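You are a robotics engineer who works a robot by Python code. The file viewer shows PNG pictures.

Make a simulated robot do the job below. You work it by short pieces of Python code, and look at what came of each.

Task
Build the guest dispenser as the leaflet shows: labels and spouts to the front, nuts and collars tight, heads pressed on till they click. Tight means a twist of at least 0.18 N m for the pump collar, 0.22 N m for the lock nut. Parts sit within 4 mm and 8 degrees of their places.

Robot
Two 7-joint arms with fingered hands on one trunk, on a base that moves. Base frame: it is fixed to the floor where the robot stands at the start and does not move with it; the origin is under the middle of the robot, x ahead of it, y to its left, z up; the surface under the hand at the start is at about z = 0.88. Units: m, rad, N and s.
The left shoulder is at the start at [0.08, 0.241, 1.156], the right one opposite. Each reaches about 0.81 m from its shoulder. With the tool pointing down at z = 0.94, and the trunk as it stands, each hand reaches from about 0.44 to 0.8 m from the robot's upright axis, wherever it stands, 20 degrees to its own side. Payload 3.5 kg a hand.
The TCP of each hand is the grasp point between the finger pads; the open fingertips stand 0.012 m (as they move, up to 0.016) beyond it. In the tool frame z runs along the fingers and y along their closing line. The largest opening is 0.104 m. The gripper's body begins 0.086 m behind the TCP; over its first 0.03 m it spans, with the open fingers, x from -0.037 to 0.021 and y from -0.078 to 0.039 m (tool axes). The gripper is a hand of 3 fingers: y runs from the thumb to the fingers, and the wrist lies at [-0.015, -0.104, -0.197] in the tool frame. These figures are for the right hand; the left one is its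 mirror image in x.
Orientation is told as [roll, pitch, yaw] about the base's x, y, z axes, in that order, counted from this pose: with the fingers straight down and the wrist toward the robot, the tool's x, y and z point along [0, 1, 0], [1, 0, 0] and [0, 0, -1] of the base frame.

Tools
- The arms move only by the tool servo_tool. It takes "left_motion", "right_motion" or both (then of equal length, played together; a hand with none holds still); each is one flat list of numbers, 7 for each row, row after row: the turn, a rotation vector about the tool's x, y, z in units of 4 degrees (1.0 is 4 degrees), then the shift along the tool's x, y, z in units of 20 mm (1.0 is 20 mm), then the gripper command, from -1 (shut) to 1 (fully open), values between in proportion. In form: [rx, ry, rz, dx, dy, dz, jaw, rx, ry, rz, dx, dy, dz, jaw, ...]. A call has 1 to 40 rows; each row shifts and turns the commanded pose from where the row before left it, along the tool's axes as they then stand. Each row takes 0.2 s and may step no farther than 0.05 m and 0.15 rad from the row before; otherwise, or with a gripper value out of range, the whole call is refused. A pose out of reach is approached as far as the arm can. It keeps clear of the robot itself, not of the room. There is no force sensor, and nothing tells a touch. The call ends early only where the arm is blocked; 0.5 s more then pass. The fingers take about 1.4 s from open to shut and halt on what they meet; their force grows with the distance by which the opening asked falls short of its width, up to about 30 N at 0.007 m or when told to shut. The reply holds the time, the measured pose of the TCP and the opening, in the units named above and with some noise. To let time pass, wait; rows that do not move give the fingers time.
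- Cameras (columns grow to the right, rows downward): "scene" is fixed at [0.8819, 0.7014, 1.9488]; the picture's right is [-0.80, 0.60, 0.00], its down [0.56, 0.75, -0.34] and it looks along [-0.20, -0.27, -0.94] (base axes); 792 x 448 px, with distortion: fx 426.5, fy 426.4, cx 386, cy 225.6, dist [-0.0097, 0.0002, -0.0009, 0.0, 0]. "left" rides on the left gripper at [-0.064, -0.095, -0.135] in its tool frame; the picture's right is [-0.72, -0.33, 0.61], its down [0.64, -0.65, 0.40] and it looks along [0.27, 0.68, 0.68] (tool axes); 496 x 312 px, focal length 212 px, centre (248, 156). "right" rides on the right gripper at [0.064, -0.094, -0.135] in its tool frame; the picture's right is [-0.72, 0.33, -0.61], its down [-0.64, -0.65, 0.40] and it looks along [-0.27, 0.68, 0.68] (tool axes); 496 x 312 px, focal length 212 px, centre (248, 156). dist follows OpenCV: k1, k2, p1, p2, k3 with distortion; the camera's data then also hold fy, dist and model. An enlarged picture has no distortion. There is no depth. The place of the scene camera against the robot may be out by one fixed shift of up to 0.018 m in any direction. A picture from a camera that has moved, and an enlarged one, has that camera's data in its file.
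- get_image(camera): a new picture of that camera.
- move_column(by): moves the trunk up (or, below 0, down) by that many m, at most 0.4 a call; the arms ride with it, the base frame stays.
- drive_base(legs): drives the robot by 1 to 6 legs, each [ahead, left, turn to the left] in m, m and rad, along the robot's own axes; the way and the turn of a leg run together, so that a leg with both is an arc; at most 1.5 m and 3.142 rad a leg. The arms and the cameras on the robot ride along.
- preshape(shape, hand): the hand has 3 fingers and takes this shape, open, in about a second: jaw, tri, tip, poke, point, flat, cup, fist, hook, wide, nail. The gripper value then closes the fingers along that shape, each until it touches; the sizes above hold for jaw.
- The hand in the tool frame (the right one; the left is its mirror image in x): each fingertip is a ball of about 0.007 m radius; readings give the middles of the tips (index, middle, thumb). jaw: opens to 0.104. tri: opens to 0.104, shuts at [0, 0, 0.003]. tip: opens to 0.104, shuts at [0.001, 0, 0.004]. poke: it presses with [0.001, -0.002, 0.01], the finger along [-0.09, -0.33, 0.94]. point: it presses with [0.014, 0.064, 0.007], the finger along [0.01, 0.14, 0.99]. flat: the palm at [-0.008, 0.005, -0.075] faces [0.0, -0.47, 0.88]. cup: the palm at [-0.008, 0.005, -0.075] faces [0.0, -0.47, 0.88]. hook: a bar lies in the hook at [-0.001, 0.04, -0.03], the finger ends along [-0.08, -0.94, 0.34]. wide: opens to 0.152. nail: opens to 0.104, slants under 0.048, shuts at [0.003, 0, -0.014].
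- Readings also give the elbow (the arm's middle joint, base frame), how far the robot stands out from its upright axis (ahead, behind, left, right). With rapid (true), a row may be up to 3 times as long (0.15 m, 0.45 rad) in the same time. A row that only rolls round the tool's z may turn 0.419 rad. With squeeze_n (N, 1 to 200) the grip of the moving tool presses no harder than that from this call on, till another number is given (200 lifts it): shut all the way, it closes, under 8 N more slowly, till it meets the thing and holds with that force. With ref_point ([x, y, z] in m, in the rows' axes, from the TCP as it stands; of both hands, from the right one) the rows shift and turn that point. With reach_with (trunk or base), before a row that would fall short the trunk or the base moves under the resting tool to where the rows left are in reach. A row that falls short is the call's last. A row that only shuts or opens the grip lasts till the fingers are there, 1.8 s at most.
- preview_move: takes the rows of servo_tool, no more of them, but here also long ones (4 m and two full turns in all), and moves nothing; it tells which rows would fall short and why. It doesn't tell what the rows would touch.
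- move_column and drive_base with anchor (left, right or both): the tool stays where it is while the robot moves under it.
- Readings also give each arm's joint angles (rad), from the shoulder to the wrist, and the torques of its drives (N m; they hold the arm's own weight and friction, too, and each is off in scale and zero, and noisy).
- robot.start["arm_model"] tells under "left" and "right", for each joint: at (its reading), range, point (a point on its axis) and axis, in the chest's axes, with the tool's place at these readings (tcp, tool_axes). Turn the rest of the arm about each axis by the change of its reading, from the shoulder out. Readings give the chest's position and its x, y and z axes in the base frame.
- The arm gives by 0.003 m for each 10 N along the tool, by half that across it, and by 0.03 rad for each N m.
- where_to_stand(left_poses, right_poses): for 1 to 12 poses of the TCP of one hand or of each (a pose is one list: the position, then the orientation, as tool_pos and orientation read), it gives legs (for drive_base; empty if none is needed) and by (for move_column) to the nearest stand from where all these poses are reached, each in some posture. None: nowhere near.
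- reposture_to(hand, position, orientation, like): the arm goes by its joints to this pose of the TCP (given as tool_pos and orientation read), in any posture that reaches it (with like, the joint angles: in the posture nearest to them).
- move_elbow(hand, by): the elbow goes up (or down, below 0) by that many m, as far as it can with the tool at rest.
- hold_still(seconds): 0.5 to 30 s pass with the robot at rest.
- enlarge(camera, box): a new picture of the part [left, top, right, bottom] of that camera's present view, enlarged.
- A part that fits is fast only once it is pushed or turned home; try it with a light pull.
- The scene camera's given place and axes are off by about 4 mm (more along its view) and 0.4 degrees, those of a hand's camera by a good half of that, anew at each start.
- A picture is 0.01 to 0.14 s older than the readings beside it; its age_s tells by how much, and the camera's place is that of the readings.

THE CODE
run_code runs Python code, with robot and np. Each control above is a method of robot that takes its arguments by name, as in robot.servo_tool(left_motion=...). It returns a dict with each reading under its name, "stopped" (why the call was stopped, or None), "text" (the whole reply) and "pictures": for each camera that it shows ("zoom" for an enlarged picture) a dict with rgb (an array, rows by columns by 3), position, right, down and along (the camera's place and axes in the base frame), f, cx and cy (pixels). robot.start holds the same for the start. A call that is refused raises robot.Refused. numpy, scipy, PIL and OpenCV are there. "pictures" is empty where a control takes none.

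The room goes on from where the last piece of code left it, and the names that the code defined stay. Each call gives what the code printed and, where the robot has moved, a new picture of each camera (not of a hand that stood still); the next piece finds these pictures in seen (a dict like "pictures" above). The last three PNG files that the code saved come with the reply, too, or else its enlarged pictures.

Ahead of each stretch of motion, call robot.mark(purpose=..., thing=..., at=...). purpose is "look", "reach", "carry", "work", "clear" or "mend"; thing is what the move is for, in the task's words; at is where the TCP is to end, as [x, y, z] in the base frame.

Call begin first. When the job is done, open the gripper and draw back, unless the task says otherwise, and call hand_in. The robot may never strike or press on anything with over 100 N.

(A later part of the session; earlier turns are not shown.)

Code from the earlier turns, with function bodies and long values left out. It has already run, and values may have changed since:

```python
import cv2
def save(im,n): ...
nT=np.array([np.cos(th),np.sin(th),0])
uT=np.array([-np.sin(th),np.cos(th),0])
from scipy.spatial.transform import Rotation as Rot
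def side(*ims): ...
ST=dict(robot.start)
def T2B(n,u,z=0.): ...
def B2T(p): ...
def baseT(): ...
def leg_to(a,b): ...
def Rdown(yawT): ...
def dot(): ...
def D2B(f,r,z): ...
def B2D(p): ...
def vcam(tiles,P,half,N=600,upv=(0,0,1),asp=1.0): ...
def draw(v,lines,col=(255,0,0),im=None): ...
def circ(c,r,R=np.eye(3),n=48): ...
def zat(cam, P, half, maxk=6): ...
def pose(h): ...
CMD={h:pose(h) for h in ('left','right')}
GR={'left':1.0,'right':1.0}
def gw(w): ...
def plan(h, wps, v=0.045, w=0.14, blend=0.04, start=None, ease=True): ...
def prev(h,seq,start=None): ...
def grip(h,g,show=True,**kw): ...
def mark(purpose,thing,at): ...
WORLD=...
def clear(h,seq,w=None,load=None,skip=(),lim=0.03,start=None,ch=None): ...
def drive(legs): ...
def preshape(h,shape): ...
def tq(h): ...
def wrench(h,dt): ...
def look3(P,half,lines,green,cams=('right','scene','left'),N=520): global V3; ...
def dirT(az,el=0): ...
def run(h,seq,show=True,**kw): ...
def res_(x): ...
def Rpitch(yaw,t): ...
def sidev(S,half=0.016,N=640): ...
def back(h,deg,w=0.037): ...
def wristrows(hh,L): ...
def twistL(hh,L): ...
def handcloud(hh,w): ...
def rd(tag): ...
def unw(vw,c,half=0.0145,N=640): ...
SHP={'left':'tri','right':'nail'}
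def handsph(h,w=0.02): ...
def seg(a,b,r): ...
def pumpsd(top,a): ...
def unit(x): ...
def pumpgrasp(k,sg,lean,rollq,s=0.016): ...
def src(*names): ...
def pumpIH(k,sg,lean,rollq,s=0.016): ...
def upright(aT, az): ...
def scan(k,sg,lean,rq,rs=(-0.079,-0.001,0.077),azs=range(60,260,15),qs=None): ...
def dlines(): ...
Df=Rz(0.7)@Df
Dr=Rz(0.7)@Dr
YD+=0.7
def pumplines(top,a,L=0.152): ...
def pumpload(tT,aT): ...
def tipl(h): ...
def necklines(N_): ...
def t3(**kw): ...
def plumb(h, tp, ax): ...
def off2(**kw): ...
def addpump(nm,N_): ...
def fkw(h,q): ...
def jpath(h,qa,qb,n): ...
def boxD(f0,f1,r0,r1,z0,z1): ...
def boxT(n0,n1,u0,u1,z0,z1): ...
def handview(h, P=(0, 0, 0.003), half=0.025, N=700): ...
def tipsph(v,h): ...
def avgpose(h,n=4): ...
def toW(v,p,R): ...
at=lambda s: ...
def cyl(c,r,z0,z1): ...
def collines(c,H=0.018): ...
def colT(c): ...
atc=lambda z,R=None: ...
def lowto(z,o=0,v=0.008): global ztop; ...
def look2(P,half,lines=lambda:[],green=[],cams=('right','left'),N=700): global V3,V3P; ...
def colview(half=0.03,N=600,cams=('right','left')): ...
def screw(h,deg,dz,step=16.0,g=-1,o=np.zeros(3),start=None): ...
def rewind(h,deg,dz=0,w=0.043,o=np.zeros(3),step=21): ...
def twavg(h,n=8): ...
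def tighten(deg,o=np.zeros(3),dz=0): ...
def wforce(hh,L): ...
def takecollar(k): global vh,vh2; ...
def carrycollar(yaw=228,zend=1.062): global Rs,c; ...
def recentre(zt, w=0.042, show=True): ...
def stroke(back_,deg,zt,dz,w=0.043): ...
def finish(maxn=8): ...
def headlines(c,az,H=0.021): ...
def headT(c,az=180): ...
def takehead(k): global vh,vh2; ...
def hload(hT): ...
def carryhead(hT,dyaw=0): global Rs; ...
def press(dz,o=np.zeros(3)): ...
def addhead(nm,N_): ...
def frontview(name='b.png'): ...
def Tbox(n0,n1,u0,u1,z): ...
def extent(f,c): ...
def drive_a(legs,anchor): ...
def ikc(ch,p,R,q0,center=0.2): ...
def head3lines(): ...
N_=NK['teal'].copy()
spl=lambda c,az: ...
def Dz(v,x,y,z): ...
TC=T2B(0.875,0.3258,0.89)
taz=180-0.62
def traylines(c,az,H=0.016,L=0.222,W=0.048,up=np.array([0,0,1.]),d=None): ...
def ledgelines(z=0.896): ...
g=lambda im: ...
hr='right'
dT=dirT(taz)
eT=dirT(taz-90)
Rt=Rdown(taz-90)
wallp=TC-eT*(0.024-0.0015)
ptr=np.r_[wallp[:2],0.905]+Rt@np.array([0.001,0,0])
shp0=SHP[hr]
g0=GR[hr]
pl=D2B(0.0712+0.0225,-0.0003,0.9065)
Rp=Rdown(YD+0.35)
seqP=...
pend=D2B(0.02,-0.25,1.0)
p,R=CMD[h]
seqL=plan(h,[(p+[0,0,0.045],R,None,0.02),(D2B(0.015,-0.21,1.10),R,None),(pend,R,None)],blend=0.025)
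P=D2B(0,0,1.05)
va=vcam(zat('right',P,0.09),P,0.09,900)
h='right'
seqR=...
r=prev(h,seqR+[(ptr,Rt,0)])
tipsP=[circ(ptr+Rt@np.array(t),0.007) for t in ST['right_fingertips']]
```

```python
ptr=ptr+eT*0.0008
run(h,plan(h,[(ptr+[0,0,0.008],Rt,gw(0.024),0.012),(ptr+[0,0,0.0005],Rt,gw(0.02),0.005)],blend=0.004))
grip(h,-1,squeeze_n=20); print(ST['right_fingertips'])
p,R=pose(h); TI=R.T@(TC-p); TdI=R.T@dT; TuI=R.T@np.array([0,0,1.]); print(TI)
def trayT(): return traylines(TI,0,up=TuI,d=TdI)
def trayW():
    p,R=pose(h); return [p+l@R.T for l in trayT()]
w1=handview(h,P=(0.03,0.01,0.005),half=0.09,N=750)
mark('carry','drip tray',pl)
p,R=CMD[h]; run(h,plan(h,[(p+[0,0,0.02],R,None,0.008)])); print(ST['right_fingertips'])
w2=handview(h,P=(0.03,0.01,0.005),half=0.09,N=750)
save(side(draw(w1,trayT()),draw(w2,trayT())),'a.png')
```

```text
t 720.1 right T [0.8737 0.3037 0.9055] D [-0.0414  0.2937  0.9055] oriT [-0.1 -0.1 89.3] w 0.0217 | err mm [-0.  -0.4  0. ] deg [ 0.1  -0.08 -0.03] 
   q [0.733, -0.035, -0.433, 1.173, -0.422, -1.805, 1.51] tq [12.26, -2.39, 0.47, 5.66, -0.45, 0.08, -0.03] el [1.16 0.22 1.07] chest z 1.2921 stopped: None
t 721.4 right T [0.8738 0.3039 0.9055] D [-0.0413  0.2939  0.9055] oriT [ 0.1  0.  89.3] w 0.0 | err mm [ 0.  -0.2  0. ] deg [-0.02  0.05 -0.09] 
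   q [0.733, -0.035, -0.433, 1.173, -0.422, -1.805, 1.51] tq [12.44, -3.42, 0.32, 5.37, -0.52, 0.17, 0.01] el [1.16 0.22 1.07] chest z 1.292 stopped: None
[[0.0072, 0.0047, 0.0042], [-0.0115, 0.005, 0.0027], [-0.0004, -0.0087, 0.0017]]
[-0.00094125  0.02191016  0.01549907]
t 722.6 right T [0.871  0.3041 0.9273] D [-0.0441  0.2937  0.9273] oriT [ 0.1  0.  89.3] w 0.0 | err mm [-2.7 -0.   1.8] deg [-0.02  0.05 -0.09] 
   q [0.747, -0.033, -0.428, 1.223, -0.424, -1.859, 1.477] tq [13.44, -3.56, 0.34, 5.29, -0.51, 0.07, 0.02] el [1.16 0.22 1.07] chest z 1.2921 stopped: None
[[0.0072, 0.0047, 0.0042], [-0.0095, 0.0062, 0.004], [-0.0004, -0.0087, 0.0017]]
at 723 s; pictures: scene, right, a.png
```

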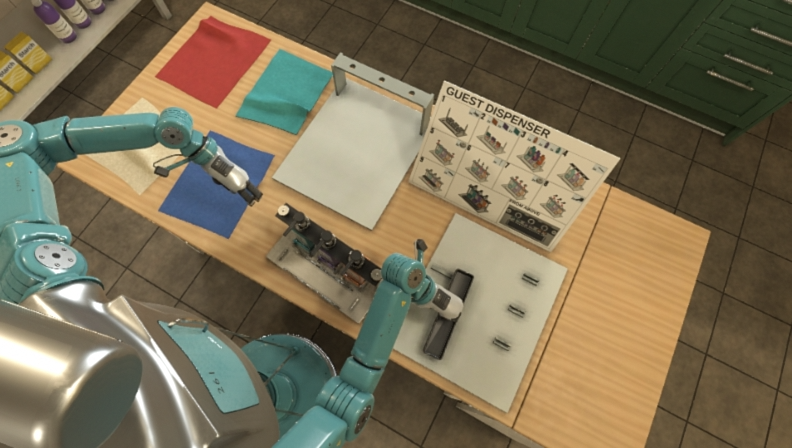

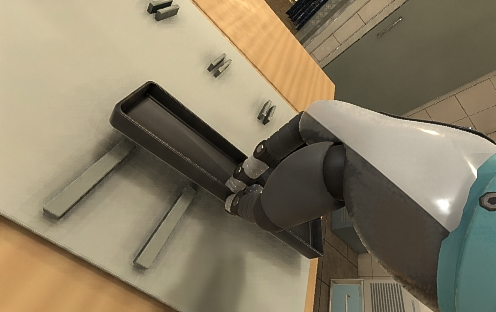

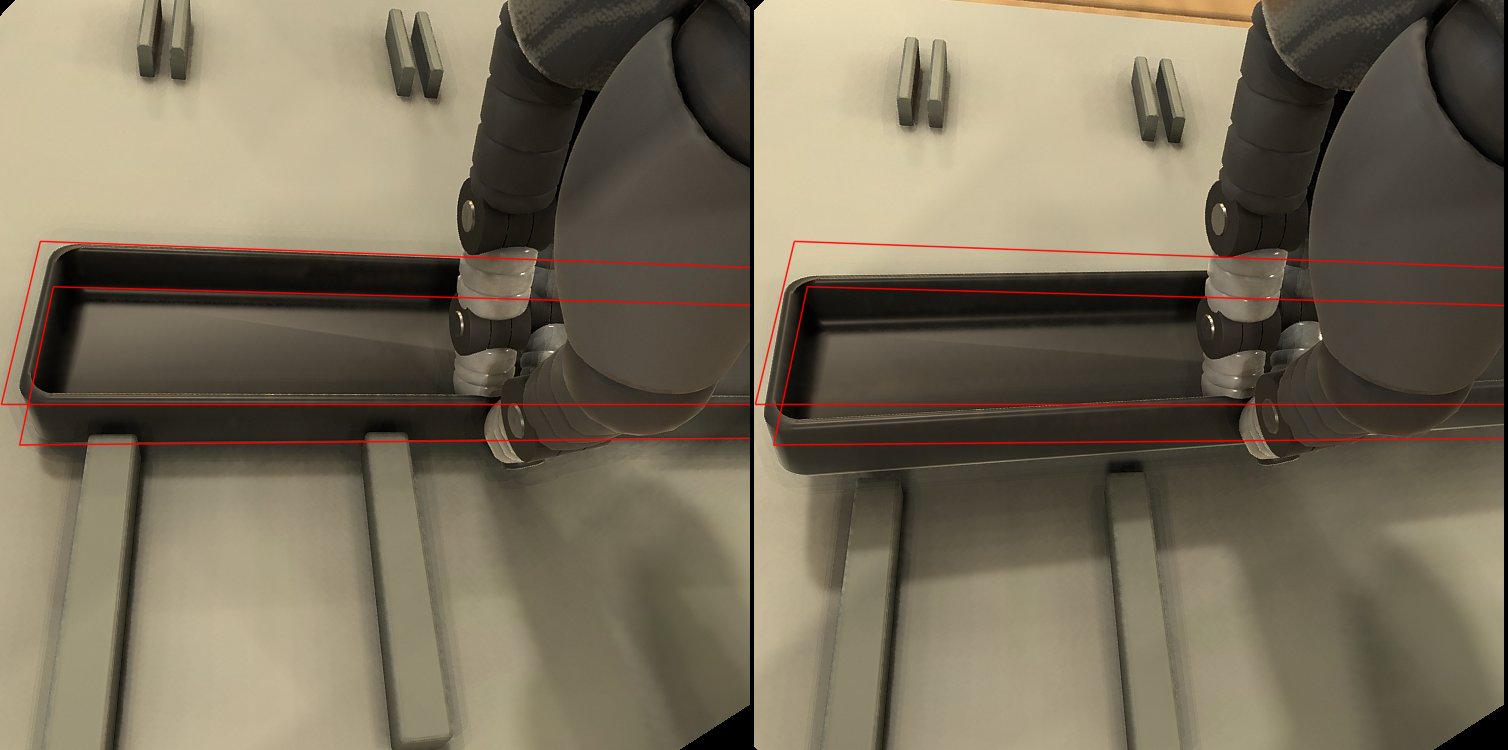

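```python
CMD[h]=avgpose(h)
gam=lambda im:np.clip((im/255.)**0.55*290,0,255).astype(np.uint8)
TX=np.eye(3),np.zeros(3)
def trayviews(cams,N=500,half=0.045,s=0.085):
    global TV
    p,R=CMD[h]; TV=[]
    for c,sg in cams:
        P=p+R@(TI+TdI*s*sg+TuI*0.01); v=vcam(zat(c,P,half),P,half,N,upv=(-Df if c=='scene' else (0,0,1))); v['rgb']=gam(v['rgb']); TV.append(v)
    showtray()
def trayC():
    p,R=CMD[h]; return [p+l@R.T for l in trayT()]
def showtray(extra=[]):
    ims=[draw(v,trayC(),im=draw(v,extra,(0,255,0))) for v in TV]; k=3 if len(ims)>4 else 2
    rows=[side(*ims[i:i+k]) for i in range(0,len(ims),k)]; Wm=max(r.shape[1] for r in rows)
    save(np.vstack([cv2.copyMakeBorder(r,0,0,0,Wm-r.shape[1],0) for r in rows]),'a.png')
# rough first guess: turned by 4 degrees about the pinch
Q=Rot.from_euler('z',-4.0,degrees=True).as_matrix(); TI=Q@TI; TdI=Q@TdI
trayviews([('scene',1),('scene',-1),('left',-1),('right',1),('right',-1)])
```

```text
at 723 s; pictures: a.png
```

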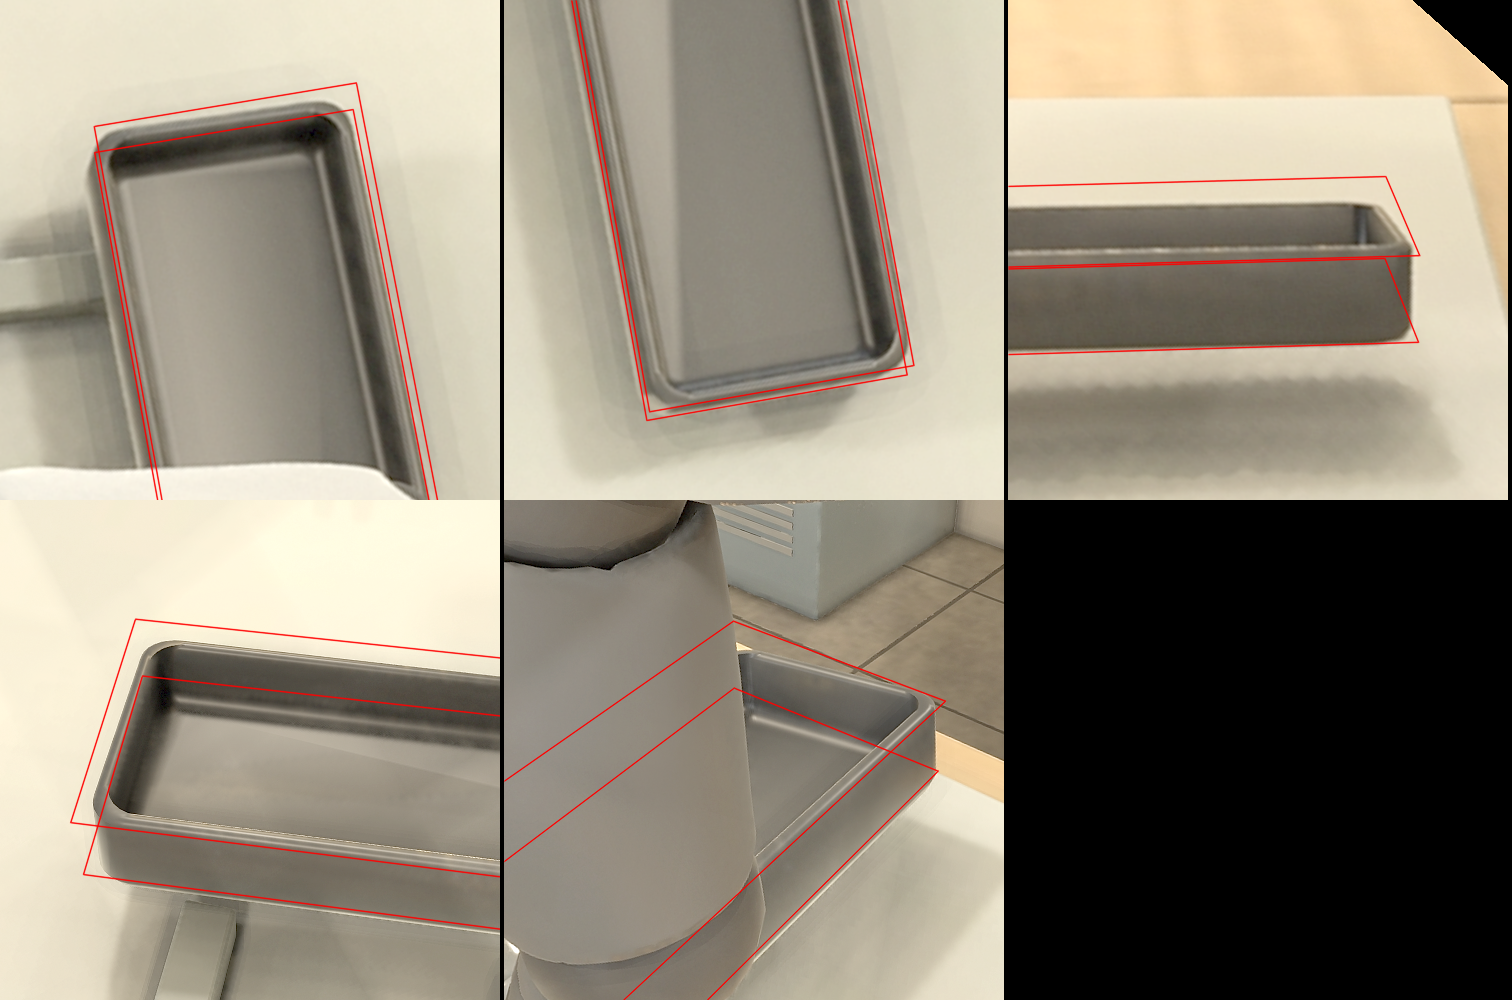

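```python
from scipy.optimize import least_squares
TL,TW,TH=0.2205,0.0475,0.016
def tedge(name,c,d,up):
    e=np.cross(up,d)
    if e@TI<0: e=-e      # e: from the pinched wall to the far wall
    k,z=name[:-1],(TH if name[-1]=='t' else 0)
    if k=='far': return c+e*TW/2+up*z,d
    if k=='near': return c-e*TW/2+up*z,d
    return c+d*TL/2*(1 if k=='p' else -1)+up*z,e
def fittray(obs,wts={}):
    global TI,TdI,TuI
    p,R=CMD[h]
    def un(x): Q=Rot.from_rotvec(x[3:]).as_matrix(); return TI+x[:3],Q@TdI,Q@TuI
    def res(x):
        c,d,up=un(x); out=[]
        for i,nm,px,py in obs:
            v=TV[i]; N=v['rgb'].shape[0]; k=3 if len(TV)>4 else 2; px=px-(N+4)*(i%k); py=py-N*(i//k)
            ray=unit(v['along']+v['right']*(px-v['cx'])/v['f']+v['down']*(py-v['cy'])/v['f']); a,b=tedge(nm,c,d,up); a=p+R@a; b=R@b
            out.append(unit(np.cross(ray,b))@(a-v['position'])*1000*wts.get(i,1))
        return np.array(out)
    s=least_squares(res,np.zeros(6)); TI,TdI,TuI=un(s.x); print('res',s.fun.round(1)); 
    U=R@TuI; d=R@TdI; print('TI',TI.round(4),'centre D',B2D(p+R@TI).round(4),'az',round(np.degrees(np.arctan2(d@uT,d@nT)),2),'pitch along',round(np.degrees(np.arcsin(d[2])),2),'tilt',round(np.degrees(np.arccos(U[2])),2))
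def trayT(): return traylines(TI,0,H=TH,L=TL,W=TW,up=TuI,d=TdI)
obs=[(0,'fart',354,135),(0,'fart',422,490),(0,'nearb',87,180),(0,'nearb',137,465),(0,'pt',135,126),(0,'pt',315,100),
(1,'fart',841,2),(1,'fart',905,335),(1,'nearb',570,2),(1,'nearb',640,370),(1,'mb',680,407),(1,'mb',880,375),
(2,'fart',1012,208),(2,'fart',1360,204),(2,'nearb',1012,350),(2,'nearb',1380,342),
(3,'fart',185,640),(3,'fart',498,675),(3,'pt',140,660),(3,'pt',96,790),(3,'nearb',135,884),(3,'nearb',498,928),
(4,'mt',760,654),(4,'mt',915,688),(4,'nearb',925,782),(4,'nearb',762,955)]
fittray(obs); showtray()
```

```text
res [ 0.3  1.1 -0.4  0.4 -0.   0.1  0.5  0.7 -0.8 -0.9  1.4  0.8 -0.4  0.1
 -0.   0.  -0.2  0.  -1.3 -1.3 -0.4 -0.8  0.6 -0.4 -0.3  0.7]
TI [-0.0002  0.02    0.0168] centre D [-0.0447  0.3141  0.9094] az -175.99 pitch along 0.7 tilt 6.8
at 723 s; pictures: a.png
```

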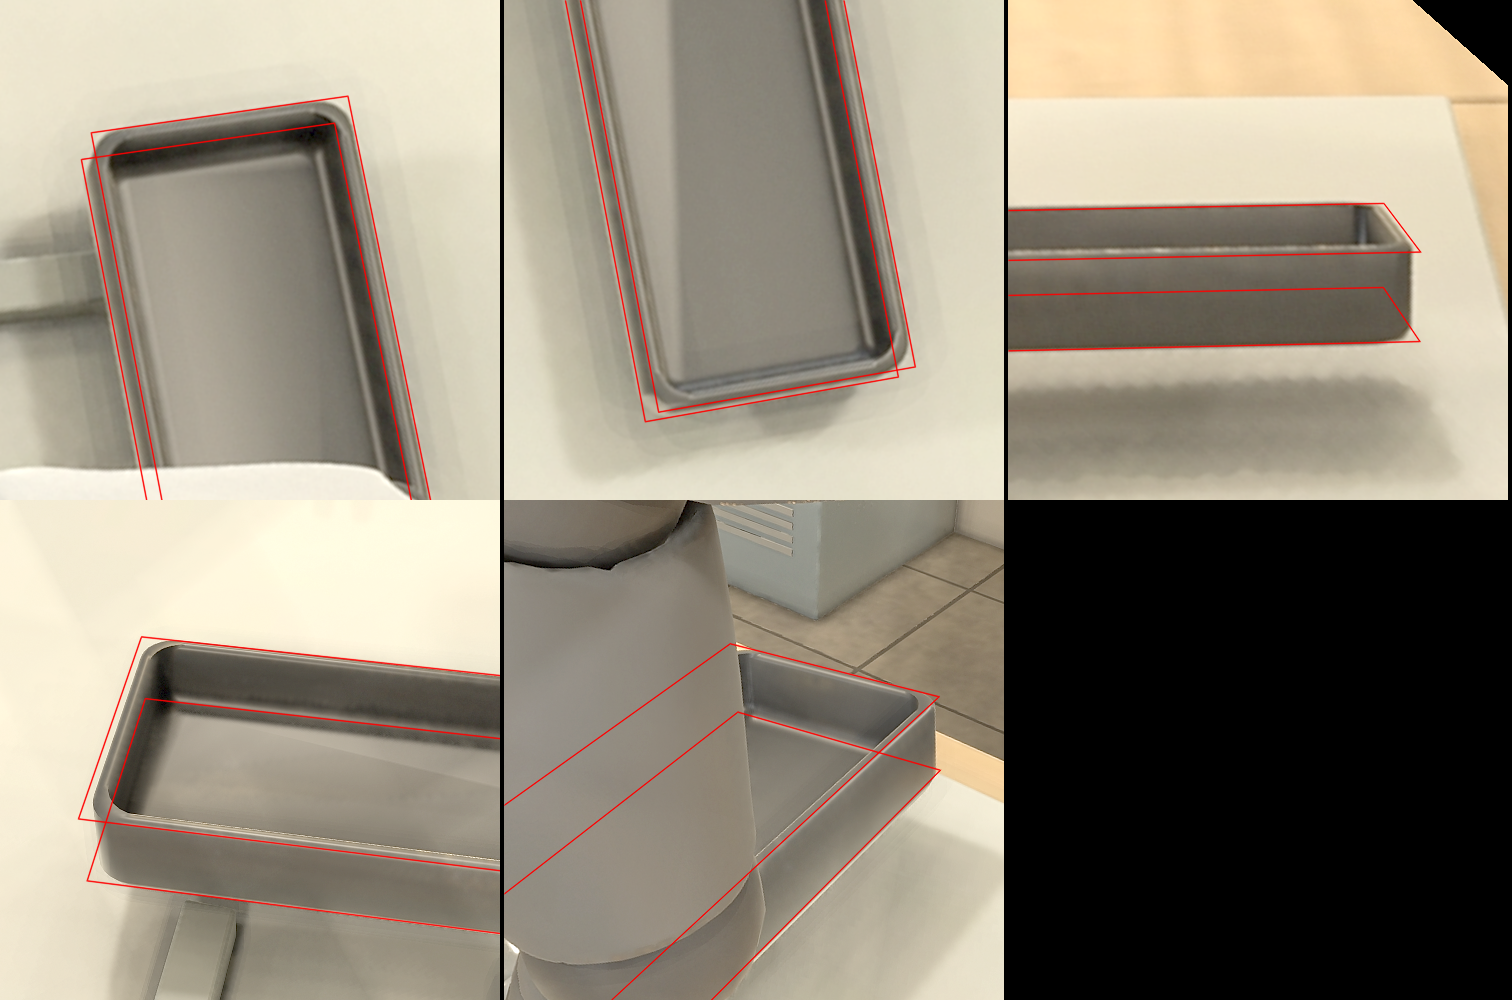

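```python
def hand4(c,az,tilt=0):
    d=dirT(az); up=Rot.from_rotvec(d*np.radians(tilt)).apply([0,0,1.]); R=np.array([d,np.cross(up,d),up]).T@np.array([TdI,np.cross(TuI,TdI),TuI]); return np.array(c)-R@TI,R
eI=np.cross(TuI,TdI)
tload=np.array([np.r_[TI+TdI*a+eI*b+TuI*0.008,0.009] for a in np.linspace(-0.103,0.103,15) for b in (-0.016,0,0.016)])
WORLD.pop('tray',None)
AZF=263.53; CF=D2B(0.0712,0.0004,0.891)
wp=[(*hand4(T2B(0.885,0.325,0.95),188),None,0.025),(*hand4(T2B(0.985,0.27,0.95),232),None),(*hand4(D2B(0.108,0.12,0.945),261),None),(*hand4(D2B(0.088,0.005,0.935),AZF),None),(*hand4(CF+[0,0,0.014],AZF),None,0.012)]
seqY=plan(h,wp,v=0.035,w=0.10,blend=0.04)
clear(h,seqY,w=0.003,load=tload,lim=0.05); r=prev(h,seqY+[(*hand4(CF,AZF),-1)])
print({k:v for k,v in ST.items() if 'stands' in k or 'out' in k})
dot()
```

```text
clear: {'table': (22, 22, 'load'), 'plate': (13, 22, 'load'), 'wells': (18, 22, 'load'), 'postR': (13, 12, 'load'), 'postL': (49, 22, 'load'), 'tags': (9, 22, 'load'), 'bar': (40, 22, 'z-0.07'), 'strip': (15, 1, 'load'), 'nutR': (41, 5, 'z-0.14'), 'teal': (25, 22, 'load'), 'purple': (24, 22, 'load'), 'orange': (14, 13, 'load'), 'matR': (19, 1, 'load'), 'col_purple': (46, 22, 'z-0.09'), 'head_orange': (38, 17, 'z-0.10'), 'head_purple': (28, 21, 'z-0.10')} wrist dist 0.27..0.50 rows 22
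23 rows: every row is in reach
right fingertips at the last pose, as now bent (base frame): [[0.885, 0.392, 0.903], [0.879, 0.408, 0.904], [0.895, 0.402, 0.904]]
{"right joints allow a turn about the tool's z of": [0.698, -2.967], 'stands out': [0.598, 0.24, 0.602, 0.298]}
at 723 s; pictures: scene, dot.png
```

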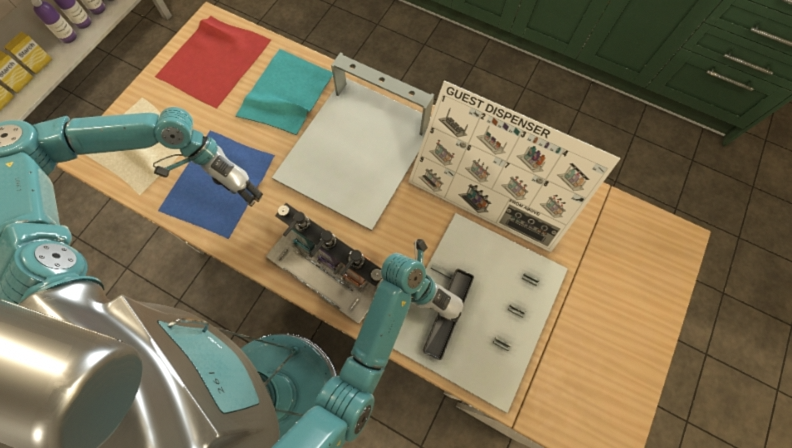

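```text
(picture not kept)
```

```python
wp=[(*hand4(T2B(0.89,0.33,0.95),190),None,0.025),(*hand4(T2B(0.975,0.315,0.95),246),None),(*hand4(D2B(0.106,0.17,0.945),262),None),(*hand4(D2B(0.09,0.005,0.935),AZF),None),(*hand4(CF+Df*0.005+[0,0,0.018],AZF),None,0.012)]
seqY=plan(h,wp,v=0.035,w=0.10,blend=0.04)
clear(h,seqY,w=0.003,load=tload,lim=0.04); r=prev(h,seqY+[(*hand4(CF,AZF),-1)])
assert 'every row is in reach' in r['text']
mark('carry','drip tray',hand4(CF,AZF)[0])
run(h,seqY); print(ST['right_fingertips']); CMD[h]=avgpose(h)
trayviews([('scene',1),('scene',-1),('left',1),('right',1),('right',-1),('left',-1)]); showtray(ledgelines(0.897))
```

```text
clear: {'table': (26, 1, 'load'), 'plate': (17, 24, 'load'), 'wells': (23, 24, 'load'), 'postR': (34, 14, 'load'), 'tags': (14, 24, 'load'), 'strip': (15, 1, 'load'), 'teal': (30, 24, 'load'), 'purple': (29, 24, 'load'), 'orange': (29, 24, 'load'), 'matR': (19, 1, 'load'), 'head_orange': (36, 20, 'z-0.10'), 'head_purple': (30, 23, 'z-0.10')} wrist dist 0.26..0.50 rows 24
25 rows: right hand would fall short: row 21 (row 21: the arm would meet the robot's body; short by 0.02 m and 0.0 rad; another posture of the arm reaches the last pose; with reach_with the robot looks for a place from which the rows are in reach)
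right fingertips at the last pose, as now bent (base frame): [[0.885, 0.392, 0.903], [0.879, 0.408, 0.904], [0.895, 0.402, 0.903]]
Traceback (most recent call last):
  File "code331", line 4, in <module>
    assert 'every row is in reach' in r['text']
           ^^^^^^^^^^^^^^^^^^^^^^^^^^^^^^^^^^^^
AssertionError
at 723 s; pictures: scene
```

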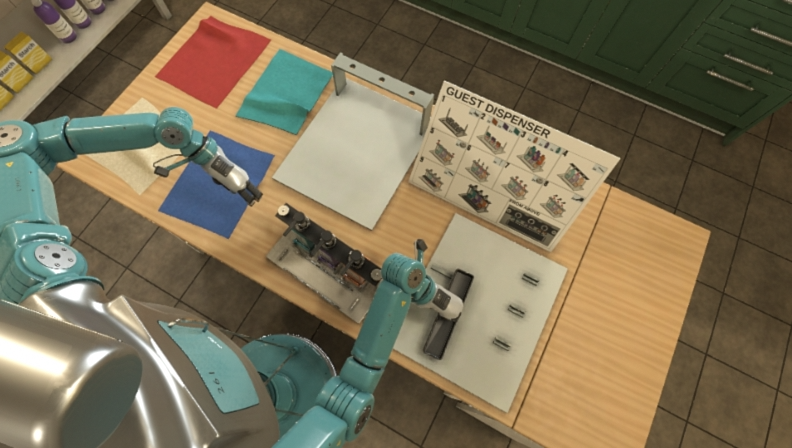

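```python
mark('carry','drip tray',hand4(CF,AZF)[0])
b=baseT(); drive([leg_to(b,(b[0]+0.05,b[1],b[2]))])
for hh in CMD: CMD[hh]=avgpose(hh)
p,R=CMD[h]; print(B2T(p+R@TI).round(4),ST['right_fingertips'])
wp=[(*hand4(T2B(0.93,0.33,0.948),192),None,0.025),(*hand4(T2B(0.975,0.315,0.95),246),None),(*hand4(D2B(0.106,0.17,0.945),262),None),(*hand4(D2B(0.09,0.005,0.935),AZF),None),(*hand4(CF+Df*0.005+[0,0,0.018],AZF),None,0.012)]
seqY=plan(h,wp,v=0.035,w=0.10,blend=0.04)
clear(h,seqY,w=0.003,load=tload,lim=0.04); r=prev(h,seqY+[(*hand4(CF,AZF),-1)])
P=p+R@(TI+TdI*0.085+TuI*0.01); v=vcam(zat('right',P,0.045),P,0.045,500); v['rgb']=gam(v['rgb']); save(draw(v,trayC()),'a.png')
```

```text
base [ 1.37200e+00 -7.20000e-02 -1.99539e+02] None
[0.9218 0.3242 0.9108] [[0.0072, 0.0047, 0.0042], [-0.0095, 0.0062, 0.004], [0.0001, -0.0071, 0.0018]]
clear: {'table': (26, 24, 'load'), 'plate': (17, 24, 'load'), 'wells': (23, 24, 'load'), 'postR': (34, 14, 'load'), 'tags': (14, 24, 'load'), 'strip': (31, 1, 'load'), 'teal': (30, 24, 'load'), 'purple': (29, 24, 'load'), 'orange': (29, 24, 'load'), 'matR': (20, 1, 'load'), 'head_orange': (36, 20, 'z-0.10'), 'head_purple': (30, 23, 'z-0.10')} wrist dist 0.30..0.50 rows 24
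25 rows: every row is in reach
right fingertips at the last pose, as now bent (base frame): [[0.884, 0.39, 0.901], [0.878, 0.406, 0.902], [0.893, 0.399, 0.902]]
at 724 s; pictures: scene, right, left, a.png
```

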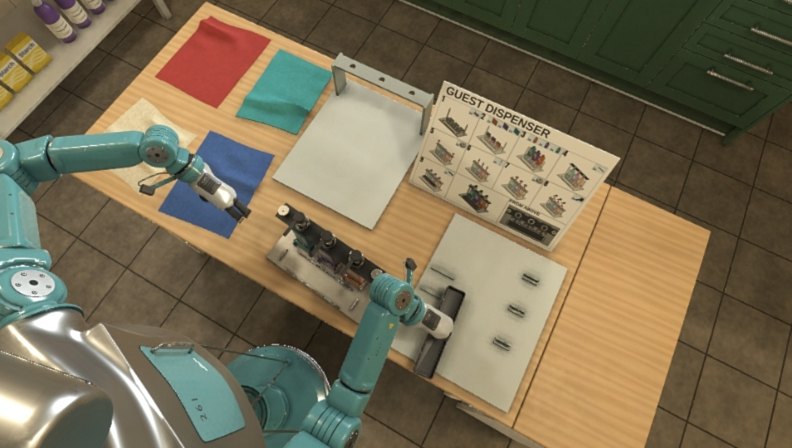

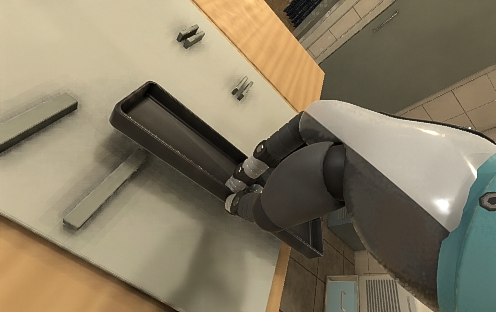

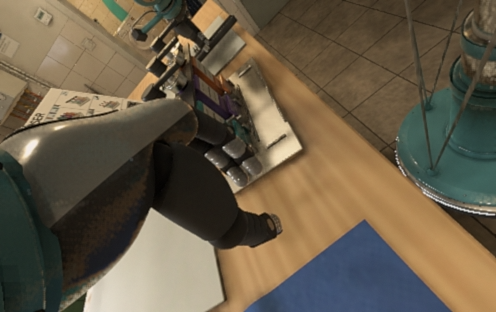

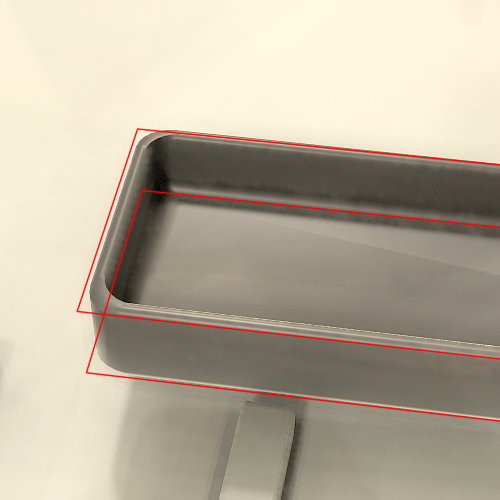

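```python
run(h,seqY); print(ST['right_fingertips']); CMD[h]=avgpose(h)
trayviews([('scene',1),('scene',-1),('left',1),('right',1),('right',-1),('left',-1)]); showtray(ledgelines(0.897))
```

```text
t 729.2 right T [ 0.976  -0.006   0.9236] D [ 0.0971 -0.0016  0.9236] oriT [  0.2  -6.8 168.8] w 0.0 | err mm [-0.9  0.   0.3] deg [-0.27 -0.03  0.02] 
   q [0.456, -0.026, -1.077, 1.799, -0.288, -1.548, 0.922] tq [7.26, -7.62, 1.7, 5.78, -0.43, 0.62, 0.03] el [1.29 0.18 1.02] chest z 1.2926 stopped: None
[[0.0034, 0.0053, 0.0046], [-0.0095, 0.0049, 0.0043], [0.0, -0.0068, 0.0033]]
at 729 s; pictures: scene, right, a.png
```

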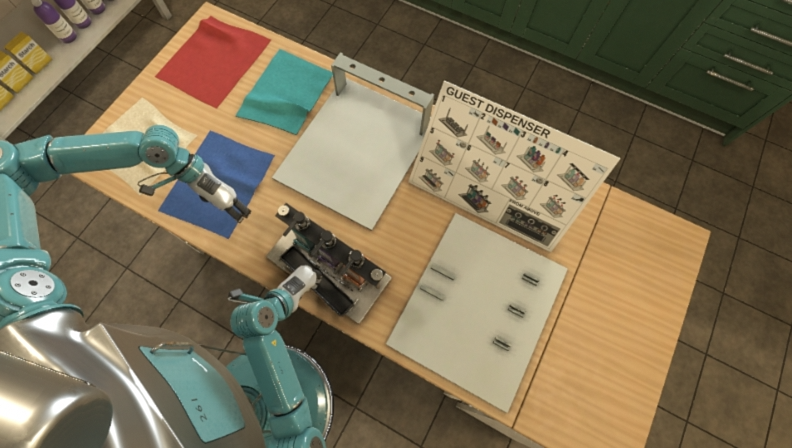

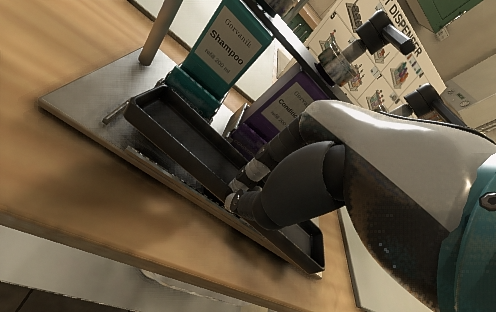

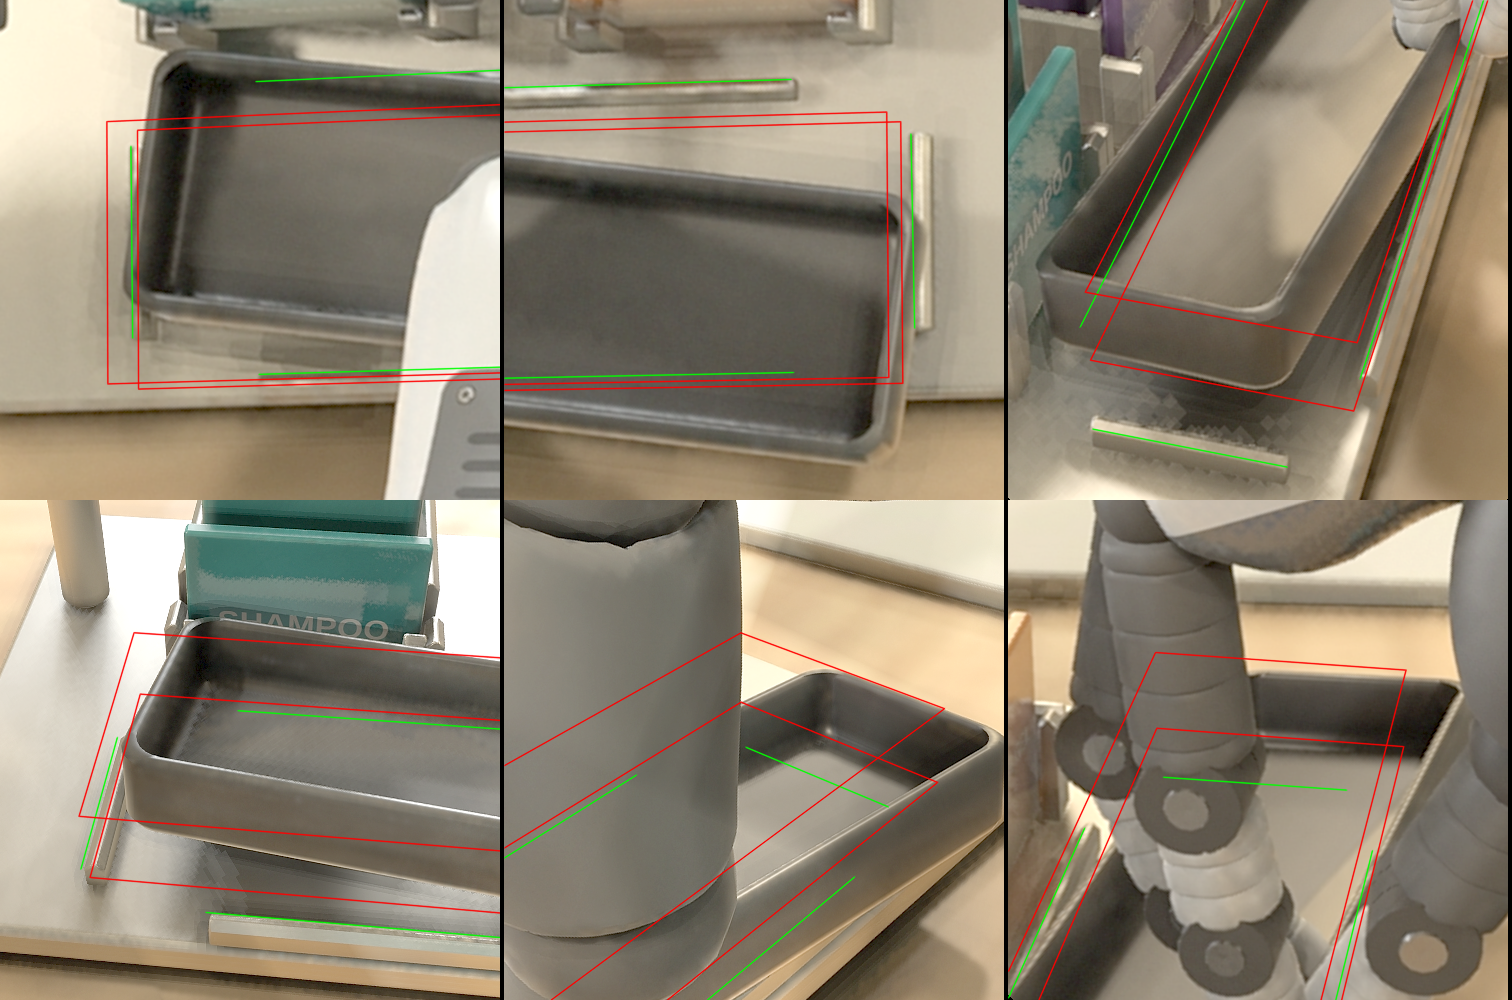

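```python
obs=[(0,'fart',195,49),(0,'fart',470,70),(0,'pt',152,80),(0,'pt',125,280),(0,'nearb',175,321),(0,'nearb',400,340),
(1,'fart',508,153),(1,'fart',880,191),(1,'mb',922,235),(1,'mb',899,435),(1,'nearb',508,425),(1,'nearb',860,464),
(2,'fart',1045,243),(2,'pb',1060,345),(2,'pb',1255,386),(2,'nearb',1300,365),(2,'nearb',1440,122),
(3,'fart',225,617),(3,'fart',498,656),(3,'pt',185,632),(3,'pt',128,730),(3,'nearb',160,833),(3,'nearb',498,894),
(4,'fart',745,700),(4,'fart',800,673),(4,'mt',840,671),(4,'mt',985,727),(4,'nearb',995,835),(4,'nearb',805,995),
(5,'mt',1260,673),(5,'mt',1445,680)]
fittray(obs); showtray(ledgelines(0.897))
```

```text
res [ 0.1 -0.9  0.  -0.4  0.7 -0.5 -0.2 -0.9  2.2  1.4  0.1 -0.7 -0.3  0.4
 -1.1  0.4 -0.1 -0.1 -0.6 -1.7 -0.5 -0.2 -0.9 -0.3 -0.5 -0.5 -1.1  0.2
  4.9  0.9 -0.5]
TI [-0.004   0.0184  0.02  ] centre D [0.0771 0.0047 0.9045] az -104.33 pitch along 0.15 tilt 3.26
at 729 s; pictures: a.png
```

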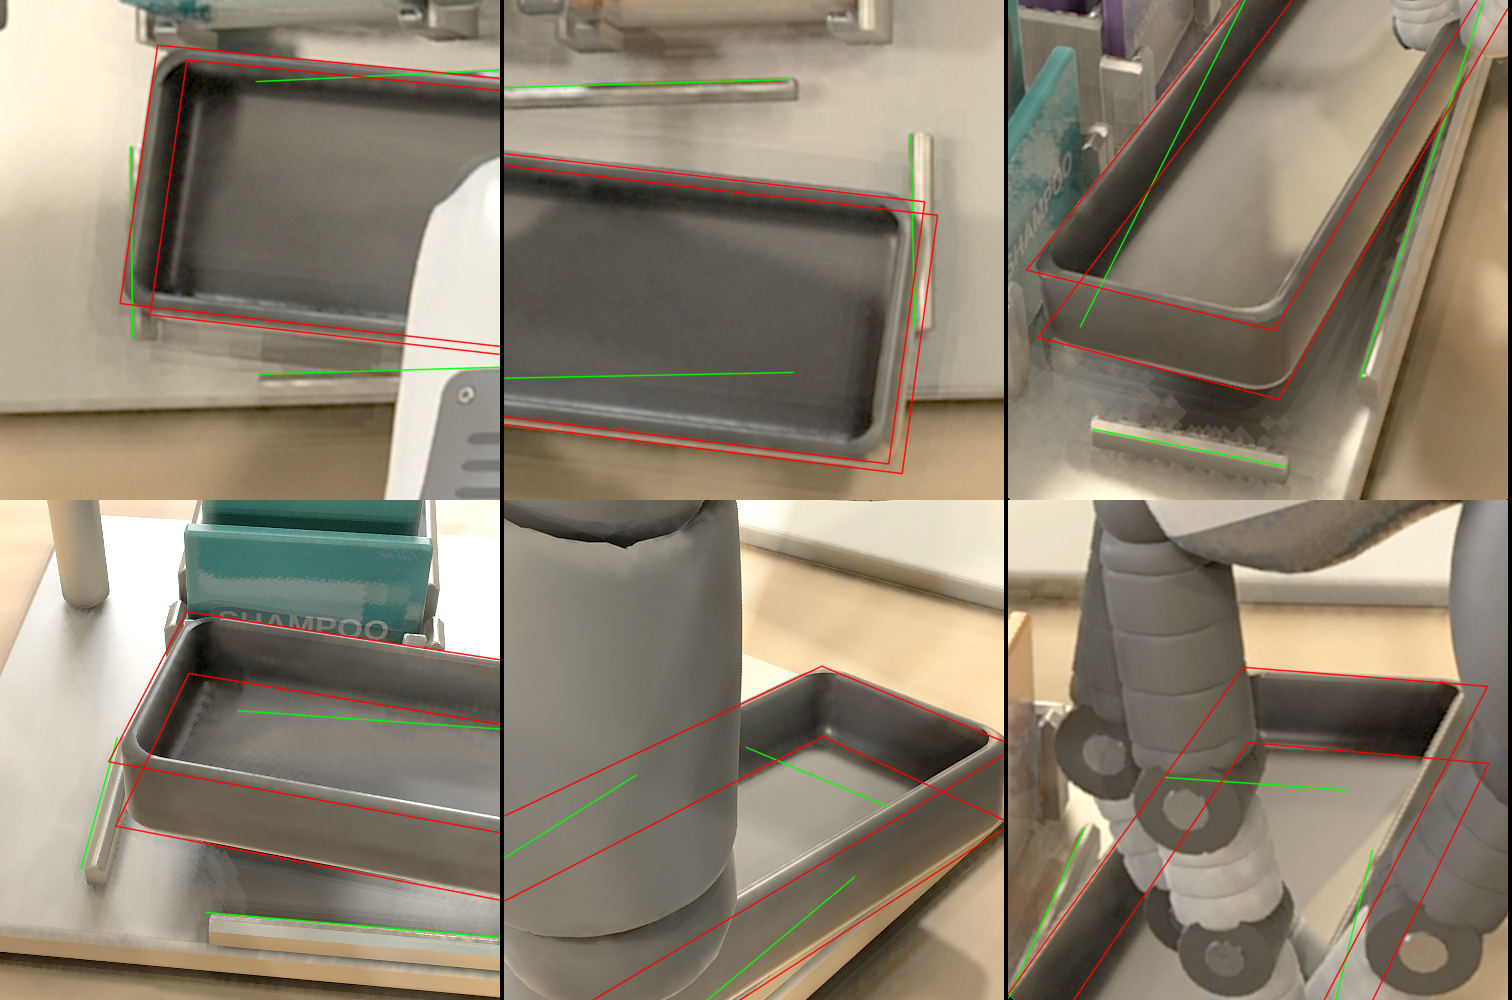

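```python
fittray([o for o in obs if o!=(4,'nearb',805,995)])
p,R=CMD[h]; c0=p+R@TI
seqZ=plan(h,[(*hand4(c0+0.35*(CF-c0)*[1,1,0]+[0,0,0.0005],AZF-2.5),None),(*hand4(CF+[0,0,0.0105],AZF),None)],v=0.004,w=0.035,blend=0.002)
print(len(seqZ)); 
for p_,R_,g in seqZ:
    L=[p_+l@R_.T for l in trayT()]; D=np.array([B2D(x) for x in np.vstack(L)]); print(D[:,0].min().round(4),D[:,2].min().round(4))
run(h,seqZ); print(ST['right_fingertips']); CMD[h]=avgpose(h)
trayviews([('scene',1),('scene',-1),('left',1),('right',1),('right',-1),('left',-1)]); showtray(ledgelines(0.897))
```

```text
res [ 0.2 -0.7 -0.  -0.6  0.6 -0.5  0.3 -0.3  2.1  1.3  0.3 -0.3 -0.3  0.2
 -0.7  0.5  0.3 -0.2 -0.6 -1.7 -0.8  0.1 -0.4 -0.  -0.2 -0.5 -0.5  1.
  0.9  0.2]
TI [-0.004   0.0186  0.0198] centre D [0.077  0.0047 0.9048] az -104.17 pitch along 0.11 tilt 4.4
6
0.0399 0.9032
0.0421 0.9038
0.0444 0.9045
0.0467 0.9052
0.0477 0.9033
0.0467 0.9015
t 730.8 right T [ 0.9722 -0.0075  0.9182] D [ 0.0935 -0.0035  0.9182] oriT [ -0.4 -11.1 176.7] w 0.0 | err mm [-0.1 -1.1  0.9] deg [ 0.27 -0.03  0.24] 
   q [0.459, 0.052, -1.114, 1.833, -0.264, -1.407, 0.873] tq [8.24, -6.67, 2.16, 6.38, -0.38, 0.69, -0.05] el [1.29 0.2  1.02] chest z 1.2926 stopped: None
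[[0.0034, 0.0053, 0.0046], [-0.0095, 0.0049, 0.0043], [-0.0002, -0.0073, 0.0027]]
at 731 s; pictures: scene, right, a.png
```

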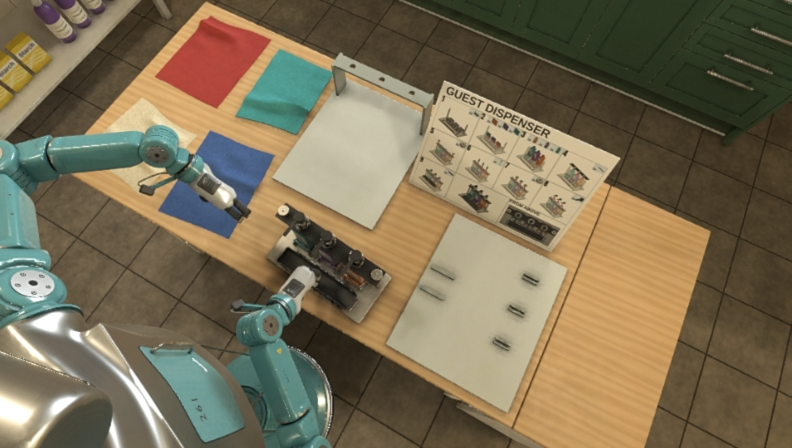

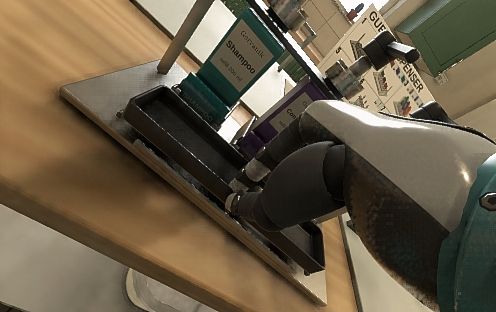

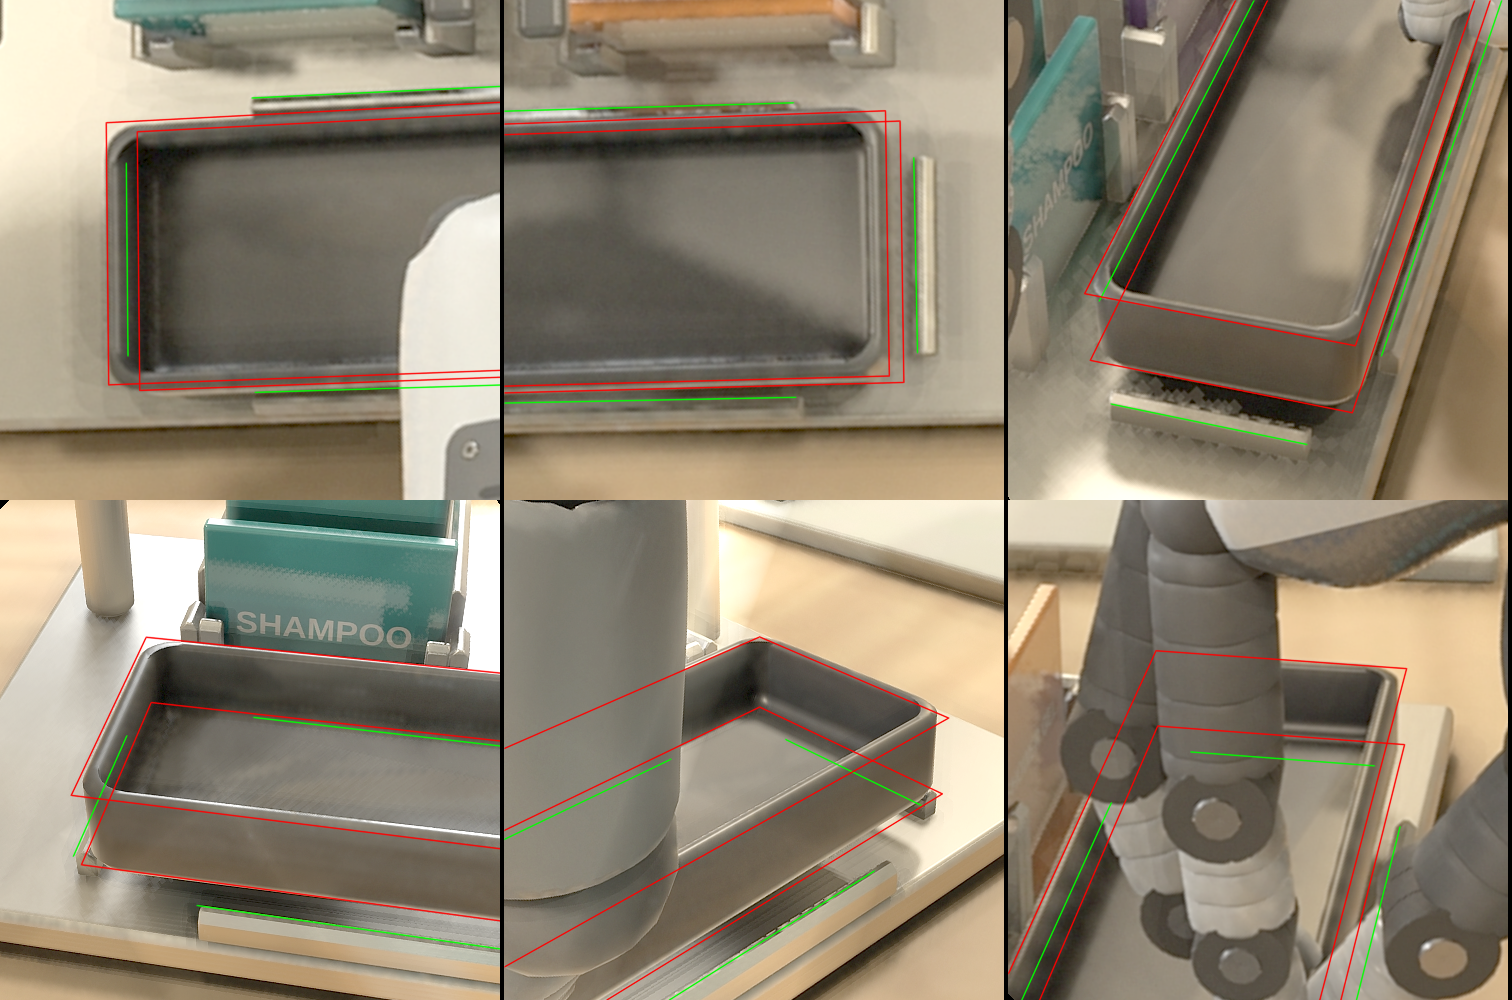

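```python
p,R=CMD[h]; c0=p+R@TI; print(B2D(c0).round(4))
sh=Dr*0.0016-Df*0.0004
t_a=tq(h)
dz=c0[2]-0.891
run(h,plan(h,[(p+sh-[0,0,0.002],R,None,0.003),(p+sh-[0,0,dz],R,None,0.003)],blend=0.001)); print(ST['right_fingertips'],'F',wrench(h,tq(h)-t_a)[0])
CMD[h]=avgpose(h); p,R=CMD[h]; print(B2D(p+R@TI).round(4))
trayviews([('scene',1),('scene',-1),('left',1),('right',1),('right',-1),('left',-1)])
ims=[v['rgb'] for v in TV]; save(np.vstack([side(*ims[:3]),side(*ims[3:])]),'a.png')
```

```text
[ 7.140e-02 -2.000e-04  9.027e-01]
t 732.0 right T [ 0.9712 -0.0045  0.9076] D [ 9.210e-02 -6.000e-04  9.076e-01] oriT [-1.000e-01 -1.140e+01  1.766e+02] w 0.0 | err mm [-1.   0.8  0.8] deg [-0.23  0.17 -0.16] 
   q [0.447, 0.059, -1.115, 1.81, -0.276, -1.37, 0.887] tq [5.94, -6.05, 1.04, 3.51, -0.23, 0.41, 0.0] el [1.3  0.2  1.01] chest z 1.2927 stopped: None
[[0.0049, 0.0039, 0.0033], [-0.0095, 0.0049, 0.0043], [-0.0002, -0.0073, 0.0027]] F [1.8 4.1 8.4]
[0.0715 0.002  0.8922]
at 732 s; pictures: scene, right, a.png
```

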